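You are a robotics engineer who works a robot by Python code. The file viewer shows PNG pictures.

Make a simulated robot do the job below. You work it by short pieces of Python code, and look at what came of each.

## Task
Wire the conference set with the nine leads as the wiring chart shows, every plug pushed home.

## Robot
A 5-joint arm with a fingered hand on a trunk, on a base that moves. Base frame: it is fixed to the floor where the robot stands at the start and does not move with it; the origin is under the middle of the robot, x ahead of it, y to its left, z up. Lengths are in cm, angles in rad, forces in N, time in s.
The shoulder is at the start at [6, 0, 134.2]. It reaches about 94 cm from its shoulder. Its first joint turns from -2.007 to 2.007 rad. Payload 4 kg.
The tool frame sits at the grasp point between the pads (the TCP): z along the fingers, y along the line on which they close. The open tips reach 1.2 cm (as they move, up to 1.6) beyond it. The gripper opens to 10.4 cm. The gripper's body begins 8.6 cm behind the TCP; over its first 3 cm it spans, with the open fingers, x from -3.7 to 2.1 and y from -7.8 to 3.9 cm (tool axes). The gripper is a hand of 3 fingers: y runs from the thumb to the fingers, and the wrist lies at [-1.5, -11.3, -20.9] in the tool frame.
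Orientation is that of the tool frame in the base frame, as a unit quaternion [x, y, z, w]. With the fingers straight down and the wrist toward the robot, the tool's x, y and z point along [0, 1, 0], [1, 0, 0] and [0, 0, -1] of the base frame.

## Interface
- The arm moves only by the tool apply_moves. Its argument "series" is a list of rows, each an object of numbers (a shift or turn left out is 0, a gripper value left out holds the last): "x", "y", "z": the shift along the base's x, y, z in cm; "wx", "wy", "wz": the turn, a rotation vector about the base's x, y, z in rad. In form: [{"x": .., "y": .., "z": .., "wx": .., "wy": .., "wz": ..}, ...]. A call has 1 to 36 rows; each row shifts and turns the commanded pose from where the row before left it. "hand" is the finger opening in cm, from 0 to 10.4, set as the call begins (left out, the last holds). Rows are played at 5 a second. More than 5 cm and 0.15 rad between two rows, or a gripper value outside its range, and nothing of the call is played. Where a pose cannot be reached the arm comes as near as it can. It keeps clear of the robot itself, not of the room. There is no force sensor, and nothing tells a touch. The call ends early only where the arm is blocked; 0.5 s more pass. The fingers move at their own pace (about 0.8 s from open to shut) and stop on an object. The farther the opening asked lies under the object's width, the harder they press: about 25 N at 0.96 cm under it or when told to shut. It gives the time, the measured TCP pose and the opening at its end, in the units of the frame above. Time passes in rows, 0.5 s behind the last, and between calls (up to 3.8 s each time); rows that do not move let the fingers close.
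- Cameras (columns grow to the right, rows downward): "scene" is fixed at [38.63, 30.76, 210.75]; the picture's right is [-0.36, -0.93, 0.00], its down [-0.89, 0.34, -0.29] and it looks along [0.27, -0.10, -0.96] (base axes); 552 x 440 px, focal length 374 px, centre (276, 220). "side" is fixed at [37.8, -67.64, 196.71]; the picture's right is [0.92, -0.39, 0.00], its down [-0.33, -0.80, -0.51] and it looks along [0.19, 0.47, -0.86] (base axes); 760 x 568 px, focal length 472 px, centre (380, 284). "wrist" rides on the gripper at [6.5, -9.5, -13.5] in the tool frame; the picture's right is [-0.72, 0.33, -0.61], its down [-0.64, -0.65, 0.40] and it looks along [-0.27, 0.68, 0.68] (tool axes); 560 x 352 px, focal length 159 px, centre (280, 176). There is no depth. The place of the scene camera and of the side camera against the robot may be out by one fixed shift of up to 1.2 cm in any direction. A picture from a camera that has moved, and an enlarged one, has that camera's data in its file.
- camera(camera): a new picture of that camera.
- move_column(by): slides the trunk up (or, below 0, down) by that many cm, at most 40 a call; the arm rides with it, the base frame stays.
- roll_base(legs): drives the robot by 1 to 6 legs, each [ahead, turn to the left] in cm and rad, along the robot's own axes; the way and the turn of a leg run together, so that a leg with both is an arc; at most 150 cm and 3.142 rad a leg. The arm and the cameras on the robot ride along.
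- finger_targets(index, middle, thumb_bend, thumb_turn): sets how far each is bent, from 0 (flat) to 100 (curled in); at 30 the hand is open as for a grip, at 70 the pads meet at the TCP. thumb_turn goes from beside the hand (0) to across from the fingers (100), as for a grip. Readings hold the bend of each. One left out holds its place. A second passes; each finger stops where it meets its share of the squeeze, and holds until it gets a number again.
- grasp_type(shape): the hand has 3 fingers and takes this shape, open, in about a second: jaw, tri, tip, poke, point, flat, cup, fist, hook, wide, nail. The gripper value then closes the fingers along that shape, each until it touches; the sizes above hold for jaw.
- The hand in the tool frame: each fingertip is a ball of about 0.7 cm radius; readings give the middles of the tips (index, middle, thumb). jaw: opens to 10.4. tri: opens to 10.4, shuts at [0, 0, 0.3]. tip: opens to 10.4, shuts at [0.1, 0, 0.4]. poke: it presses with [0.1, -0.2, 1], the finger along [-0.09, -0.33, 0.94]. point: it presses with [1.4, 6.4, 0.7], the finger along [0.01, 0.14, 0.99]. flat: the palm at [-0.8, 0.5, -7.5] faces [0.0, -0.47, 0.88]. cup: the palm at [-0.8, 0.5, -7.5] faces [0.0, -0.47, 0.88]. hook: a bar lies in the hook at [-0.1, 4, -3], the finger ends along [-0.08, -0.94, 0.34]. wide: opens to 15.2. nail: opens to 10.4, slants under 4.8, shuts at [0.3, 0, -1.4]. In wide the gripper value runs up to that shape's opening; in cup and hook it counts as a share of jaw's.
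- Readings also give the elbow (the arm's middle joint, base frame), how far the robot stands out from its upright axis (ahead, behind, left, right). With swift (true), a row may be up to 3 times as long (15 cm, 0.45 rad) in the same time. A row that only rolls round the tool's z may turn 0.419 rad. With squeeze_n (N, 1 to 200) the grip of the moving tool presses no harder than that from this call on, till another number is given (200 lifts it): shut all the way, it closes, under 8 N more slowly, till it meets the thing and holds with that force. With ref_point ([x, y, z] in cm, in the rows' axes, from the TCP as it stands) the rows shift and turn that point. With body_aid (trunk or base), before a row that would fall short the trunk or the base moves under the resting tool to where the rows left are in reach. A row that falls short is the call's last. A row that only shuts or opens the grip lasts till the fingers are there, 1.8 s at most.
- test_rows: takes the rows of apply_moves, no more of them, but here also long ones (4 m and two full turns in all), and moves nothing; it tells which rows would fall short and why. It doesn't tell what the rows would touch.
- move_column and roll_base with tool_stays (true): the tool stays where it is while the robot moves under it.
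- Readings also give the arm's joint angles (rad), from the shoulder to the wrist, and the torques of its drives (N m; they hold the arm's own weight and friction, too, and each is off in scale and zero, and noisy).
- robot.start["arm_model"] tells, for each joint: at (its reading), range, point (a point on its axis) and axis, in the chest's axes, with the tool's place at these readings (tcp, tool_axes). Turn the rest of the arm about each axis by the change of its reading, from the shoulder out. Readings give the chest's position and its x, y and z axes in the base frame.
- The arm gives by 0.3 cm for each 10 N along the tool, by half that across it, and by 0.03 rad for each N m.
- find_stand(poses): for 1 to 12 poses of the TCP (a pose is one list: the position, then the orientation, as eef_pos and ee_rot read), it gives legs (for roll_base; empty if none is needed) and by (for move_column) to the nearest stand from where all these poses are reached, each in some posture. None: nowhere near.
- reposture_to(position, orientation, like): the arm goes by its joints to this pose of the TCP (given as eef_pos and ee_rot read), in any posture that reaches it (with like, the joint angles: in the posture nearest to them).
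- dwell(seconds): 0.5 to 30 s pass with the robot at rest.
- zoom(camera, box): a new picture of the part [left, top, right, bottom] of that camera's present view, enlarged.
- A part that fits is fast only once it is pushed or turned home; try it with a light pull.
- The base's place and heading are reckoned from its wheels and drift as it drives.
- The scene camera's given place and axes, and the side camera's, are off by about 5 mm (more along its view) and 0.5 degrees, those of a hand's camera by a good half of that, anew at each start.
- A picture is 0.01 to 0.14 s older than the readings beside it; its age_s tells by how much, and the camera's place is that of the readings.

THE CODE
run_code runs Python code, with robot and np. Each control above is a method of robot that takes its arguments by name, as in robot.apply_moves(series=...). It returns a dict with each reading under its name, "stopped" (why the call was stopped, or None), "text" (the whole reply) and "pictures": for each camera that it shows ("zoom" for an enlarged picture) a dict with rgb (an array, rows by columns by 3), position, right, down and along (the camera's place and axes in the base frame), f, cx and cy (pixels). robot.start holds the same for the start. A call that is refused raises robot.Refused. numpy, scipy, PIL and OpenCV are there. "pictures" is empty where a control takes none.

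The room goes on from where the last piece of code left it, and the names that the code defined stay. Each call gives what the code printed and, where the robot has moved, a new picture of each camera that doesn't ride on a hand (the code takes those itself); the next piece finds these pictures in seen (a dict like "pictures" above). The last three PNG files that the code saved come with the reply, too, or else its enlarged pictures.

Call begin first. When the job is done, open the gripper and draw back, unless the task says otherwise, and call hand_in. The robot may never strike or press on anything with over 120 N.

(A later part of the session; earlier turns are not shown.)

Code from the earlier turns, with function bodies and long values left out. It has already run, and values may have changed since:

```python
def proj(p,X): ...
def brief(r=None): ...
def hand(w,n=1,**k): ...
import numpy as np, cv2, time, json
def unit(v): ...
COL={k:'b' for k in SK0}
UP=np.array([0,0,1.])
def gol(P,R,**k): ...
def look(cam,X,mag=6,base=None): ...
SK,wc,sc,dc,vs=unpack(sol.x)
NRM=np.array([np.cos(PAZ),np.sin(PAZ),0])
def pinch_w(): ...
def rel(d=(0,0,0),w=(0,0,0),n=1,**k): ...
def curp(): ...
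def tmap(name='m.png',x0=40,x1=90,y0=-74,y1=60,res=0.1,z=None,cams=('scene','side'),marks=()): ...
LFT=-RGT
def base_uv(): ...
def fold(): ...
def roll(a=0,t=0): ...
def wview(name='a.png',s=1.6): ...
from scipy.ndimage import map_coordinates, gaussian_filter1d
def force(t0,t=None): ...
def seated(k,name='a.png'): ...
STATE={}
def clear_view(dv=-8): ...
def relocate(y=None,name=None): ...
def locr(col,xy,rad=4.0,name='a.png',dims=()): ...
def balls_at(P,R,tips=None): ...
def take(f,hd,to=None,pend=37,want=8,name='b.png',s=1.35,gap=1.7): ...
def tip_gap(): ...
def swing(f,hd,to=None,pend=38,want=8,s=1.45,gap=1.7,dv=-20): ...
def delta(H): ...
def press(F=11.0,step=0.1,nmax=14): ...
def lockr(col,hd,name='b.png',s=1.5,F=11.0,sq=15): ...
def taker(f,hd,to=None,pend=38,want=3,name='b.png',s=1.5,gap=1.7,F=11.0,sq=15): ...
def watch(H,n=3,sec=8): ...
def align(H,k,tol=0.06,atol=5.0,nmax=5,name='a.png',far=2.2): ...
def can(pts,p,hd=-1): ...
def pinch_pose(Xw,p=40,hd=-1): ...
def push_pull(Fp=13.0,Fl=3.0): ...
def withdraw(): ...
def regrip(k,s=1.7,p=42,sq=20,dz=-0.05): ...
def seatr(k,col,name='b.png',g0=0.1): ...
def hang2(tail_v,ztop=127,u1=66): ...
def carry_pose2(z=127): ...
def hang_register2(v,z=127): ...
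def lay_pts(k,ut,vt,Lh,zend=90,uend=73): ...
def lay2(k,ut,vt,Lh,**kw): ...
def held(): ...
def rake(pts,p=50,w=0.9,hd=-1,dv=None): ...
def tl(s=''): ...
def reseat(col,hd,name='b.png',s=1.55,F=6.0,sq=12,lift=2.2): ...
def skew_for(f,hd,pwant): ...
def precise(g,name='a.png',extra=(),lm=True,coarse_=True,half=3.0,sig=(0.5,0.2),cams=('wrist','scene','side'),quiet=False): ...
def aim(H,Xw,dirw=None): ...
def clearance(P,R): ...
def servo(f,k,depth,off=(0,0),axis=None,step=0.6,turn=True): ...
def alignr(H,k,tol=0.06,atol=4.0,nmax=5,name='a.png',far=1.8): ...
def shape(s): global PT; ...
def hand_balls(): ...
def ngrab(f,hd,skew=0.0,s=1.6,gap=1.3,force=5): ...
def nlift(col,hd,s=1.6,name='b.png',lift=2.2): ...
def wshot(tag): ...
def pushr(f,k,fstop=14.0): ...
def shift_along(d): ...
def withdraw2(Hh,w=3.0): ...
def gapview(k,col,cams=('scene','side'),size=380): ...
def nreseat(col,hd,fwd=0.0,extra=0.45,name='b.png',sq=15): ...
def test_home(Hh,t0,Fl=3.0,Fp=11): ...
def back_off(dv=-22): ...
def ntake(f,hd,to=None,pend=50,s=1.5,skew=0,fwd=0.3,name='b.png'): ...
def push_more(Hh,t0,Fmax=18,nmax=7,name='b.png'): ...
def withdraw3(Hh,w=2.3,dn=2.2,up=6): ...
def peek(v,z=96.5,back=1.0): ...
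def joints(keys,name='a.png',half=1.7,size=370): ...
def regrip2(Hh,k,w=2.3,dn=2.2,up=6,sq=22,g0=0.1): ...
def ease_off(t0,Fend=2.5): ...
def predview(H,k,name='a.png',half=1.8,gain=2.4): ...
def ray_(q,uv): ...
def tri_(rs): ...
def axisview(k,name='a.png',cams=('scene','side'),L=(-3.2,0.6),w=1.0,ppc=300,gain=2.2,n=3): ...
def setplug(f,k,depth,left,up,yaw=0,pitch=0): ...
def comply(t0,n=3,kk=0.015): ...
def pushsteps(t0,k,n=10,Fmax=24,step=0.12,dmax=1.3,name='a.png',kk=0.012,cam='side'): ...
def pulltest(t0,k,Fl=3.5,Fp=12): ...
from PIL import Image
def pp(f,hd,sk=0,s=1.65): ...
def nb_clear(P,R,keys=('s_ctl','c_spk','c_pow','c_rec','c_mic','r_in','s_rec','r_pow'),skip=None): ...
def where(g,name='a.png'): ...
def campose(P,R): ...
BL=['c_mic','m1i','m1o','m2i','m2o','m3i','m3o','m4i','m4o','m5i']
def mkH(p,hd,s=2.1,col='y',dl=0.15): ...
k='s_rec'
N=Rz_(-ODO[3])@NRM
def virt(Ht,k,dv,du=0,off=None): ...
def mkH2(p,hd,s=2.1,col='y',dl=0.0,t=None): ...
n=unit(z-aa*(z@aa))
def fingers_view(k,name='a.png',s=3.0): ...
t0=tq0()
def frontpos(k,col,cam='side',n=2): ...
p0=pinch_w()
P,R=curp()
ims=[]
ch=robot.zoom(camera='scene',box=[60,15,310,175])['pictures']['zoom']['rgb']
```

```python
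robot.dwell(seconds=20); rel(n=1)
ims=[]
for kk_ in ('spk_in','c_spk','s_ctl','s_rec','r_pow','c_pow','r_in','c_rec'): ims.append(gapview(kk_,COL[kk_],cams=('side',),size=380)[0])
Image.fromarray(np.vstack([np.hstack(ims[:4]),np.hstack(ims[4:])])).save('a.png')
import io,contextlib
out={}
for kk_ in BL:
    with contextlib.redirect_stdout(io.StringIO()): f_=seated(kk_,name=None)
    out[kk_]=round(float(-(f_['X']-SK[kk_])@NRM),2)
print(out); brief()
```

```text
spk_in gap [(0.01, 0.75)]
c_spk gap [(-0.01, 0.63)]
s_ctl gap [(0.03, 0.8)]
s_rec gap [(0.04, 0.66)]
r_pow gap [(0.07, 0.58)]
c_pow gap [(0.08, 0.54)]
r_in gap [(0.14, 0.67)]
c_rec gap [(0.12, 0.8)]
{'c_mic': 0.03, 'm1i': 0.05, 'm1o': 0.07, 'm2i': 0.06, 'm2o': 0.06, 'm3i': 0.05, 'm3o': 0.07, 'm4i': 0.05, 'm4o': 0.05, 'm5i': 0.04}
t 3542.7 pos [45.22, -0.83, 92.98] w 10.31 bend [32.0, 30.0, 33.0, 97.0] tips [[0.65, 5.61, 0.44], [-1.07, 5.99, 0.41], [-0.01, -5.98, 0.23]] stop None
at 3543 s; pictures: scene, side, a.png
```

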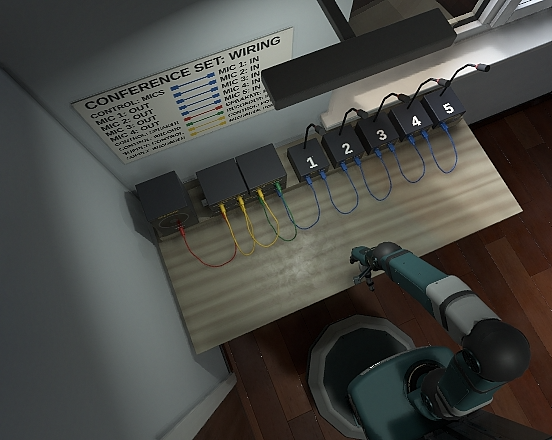

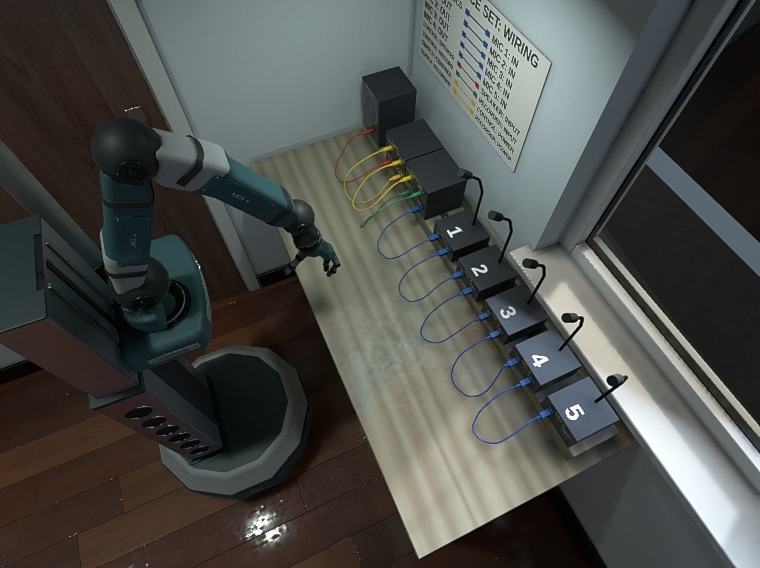

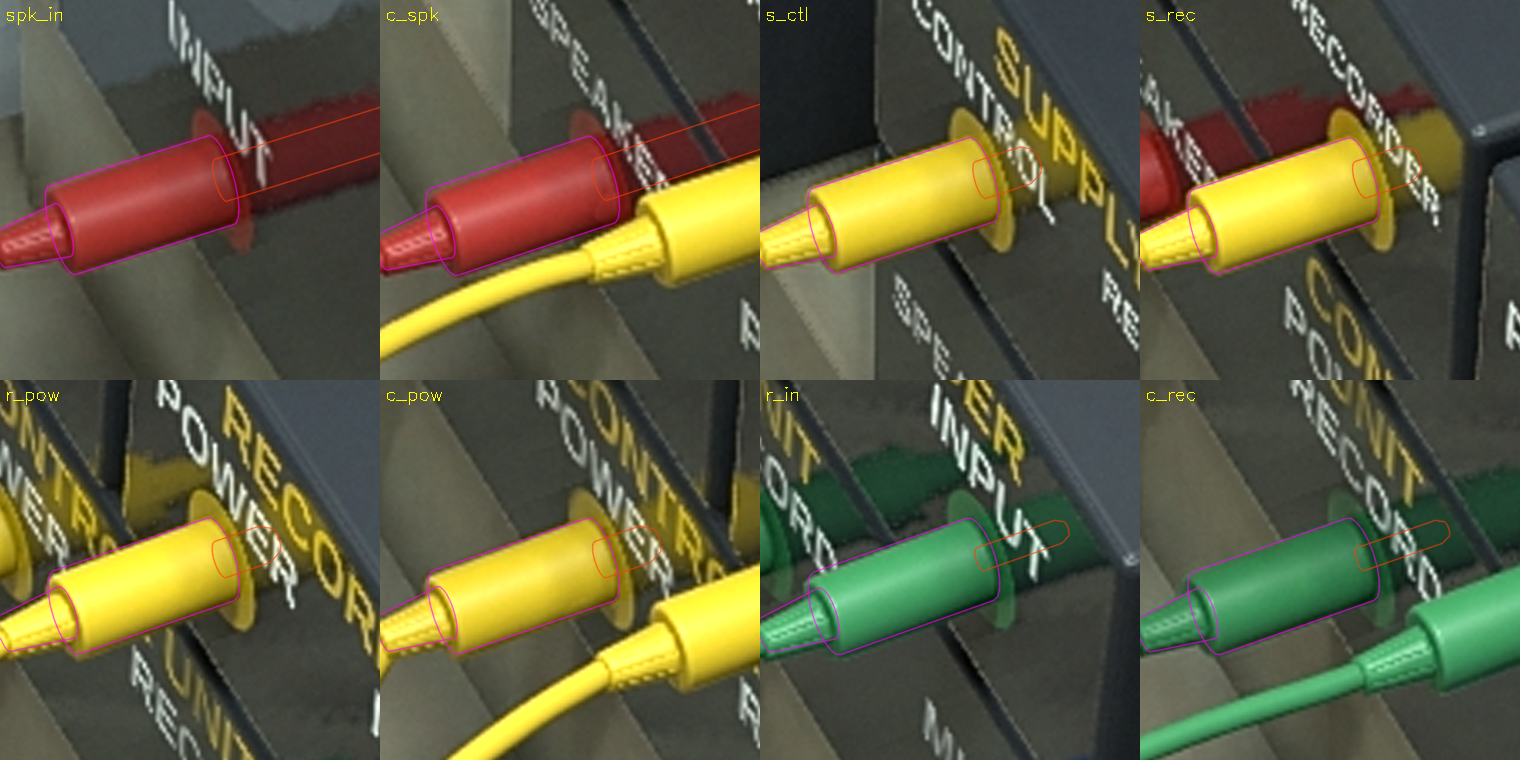

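Request:
hand_in()

```text
Handed in.
```

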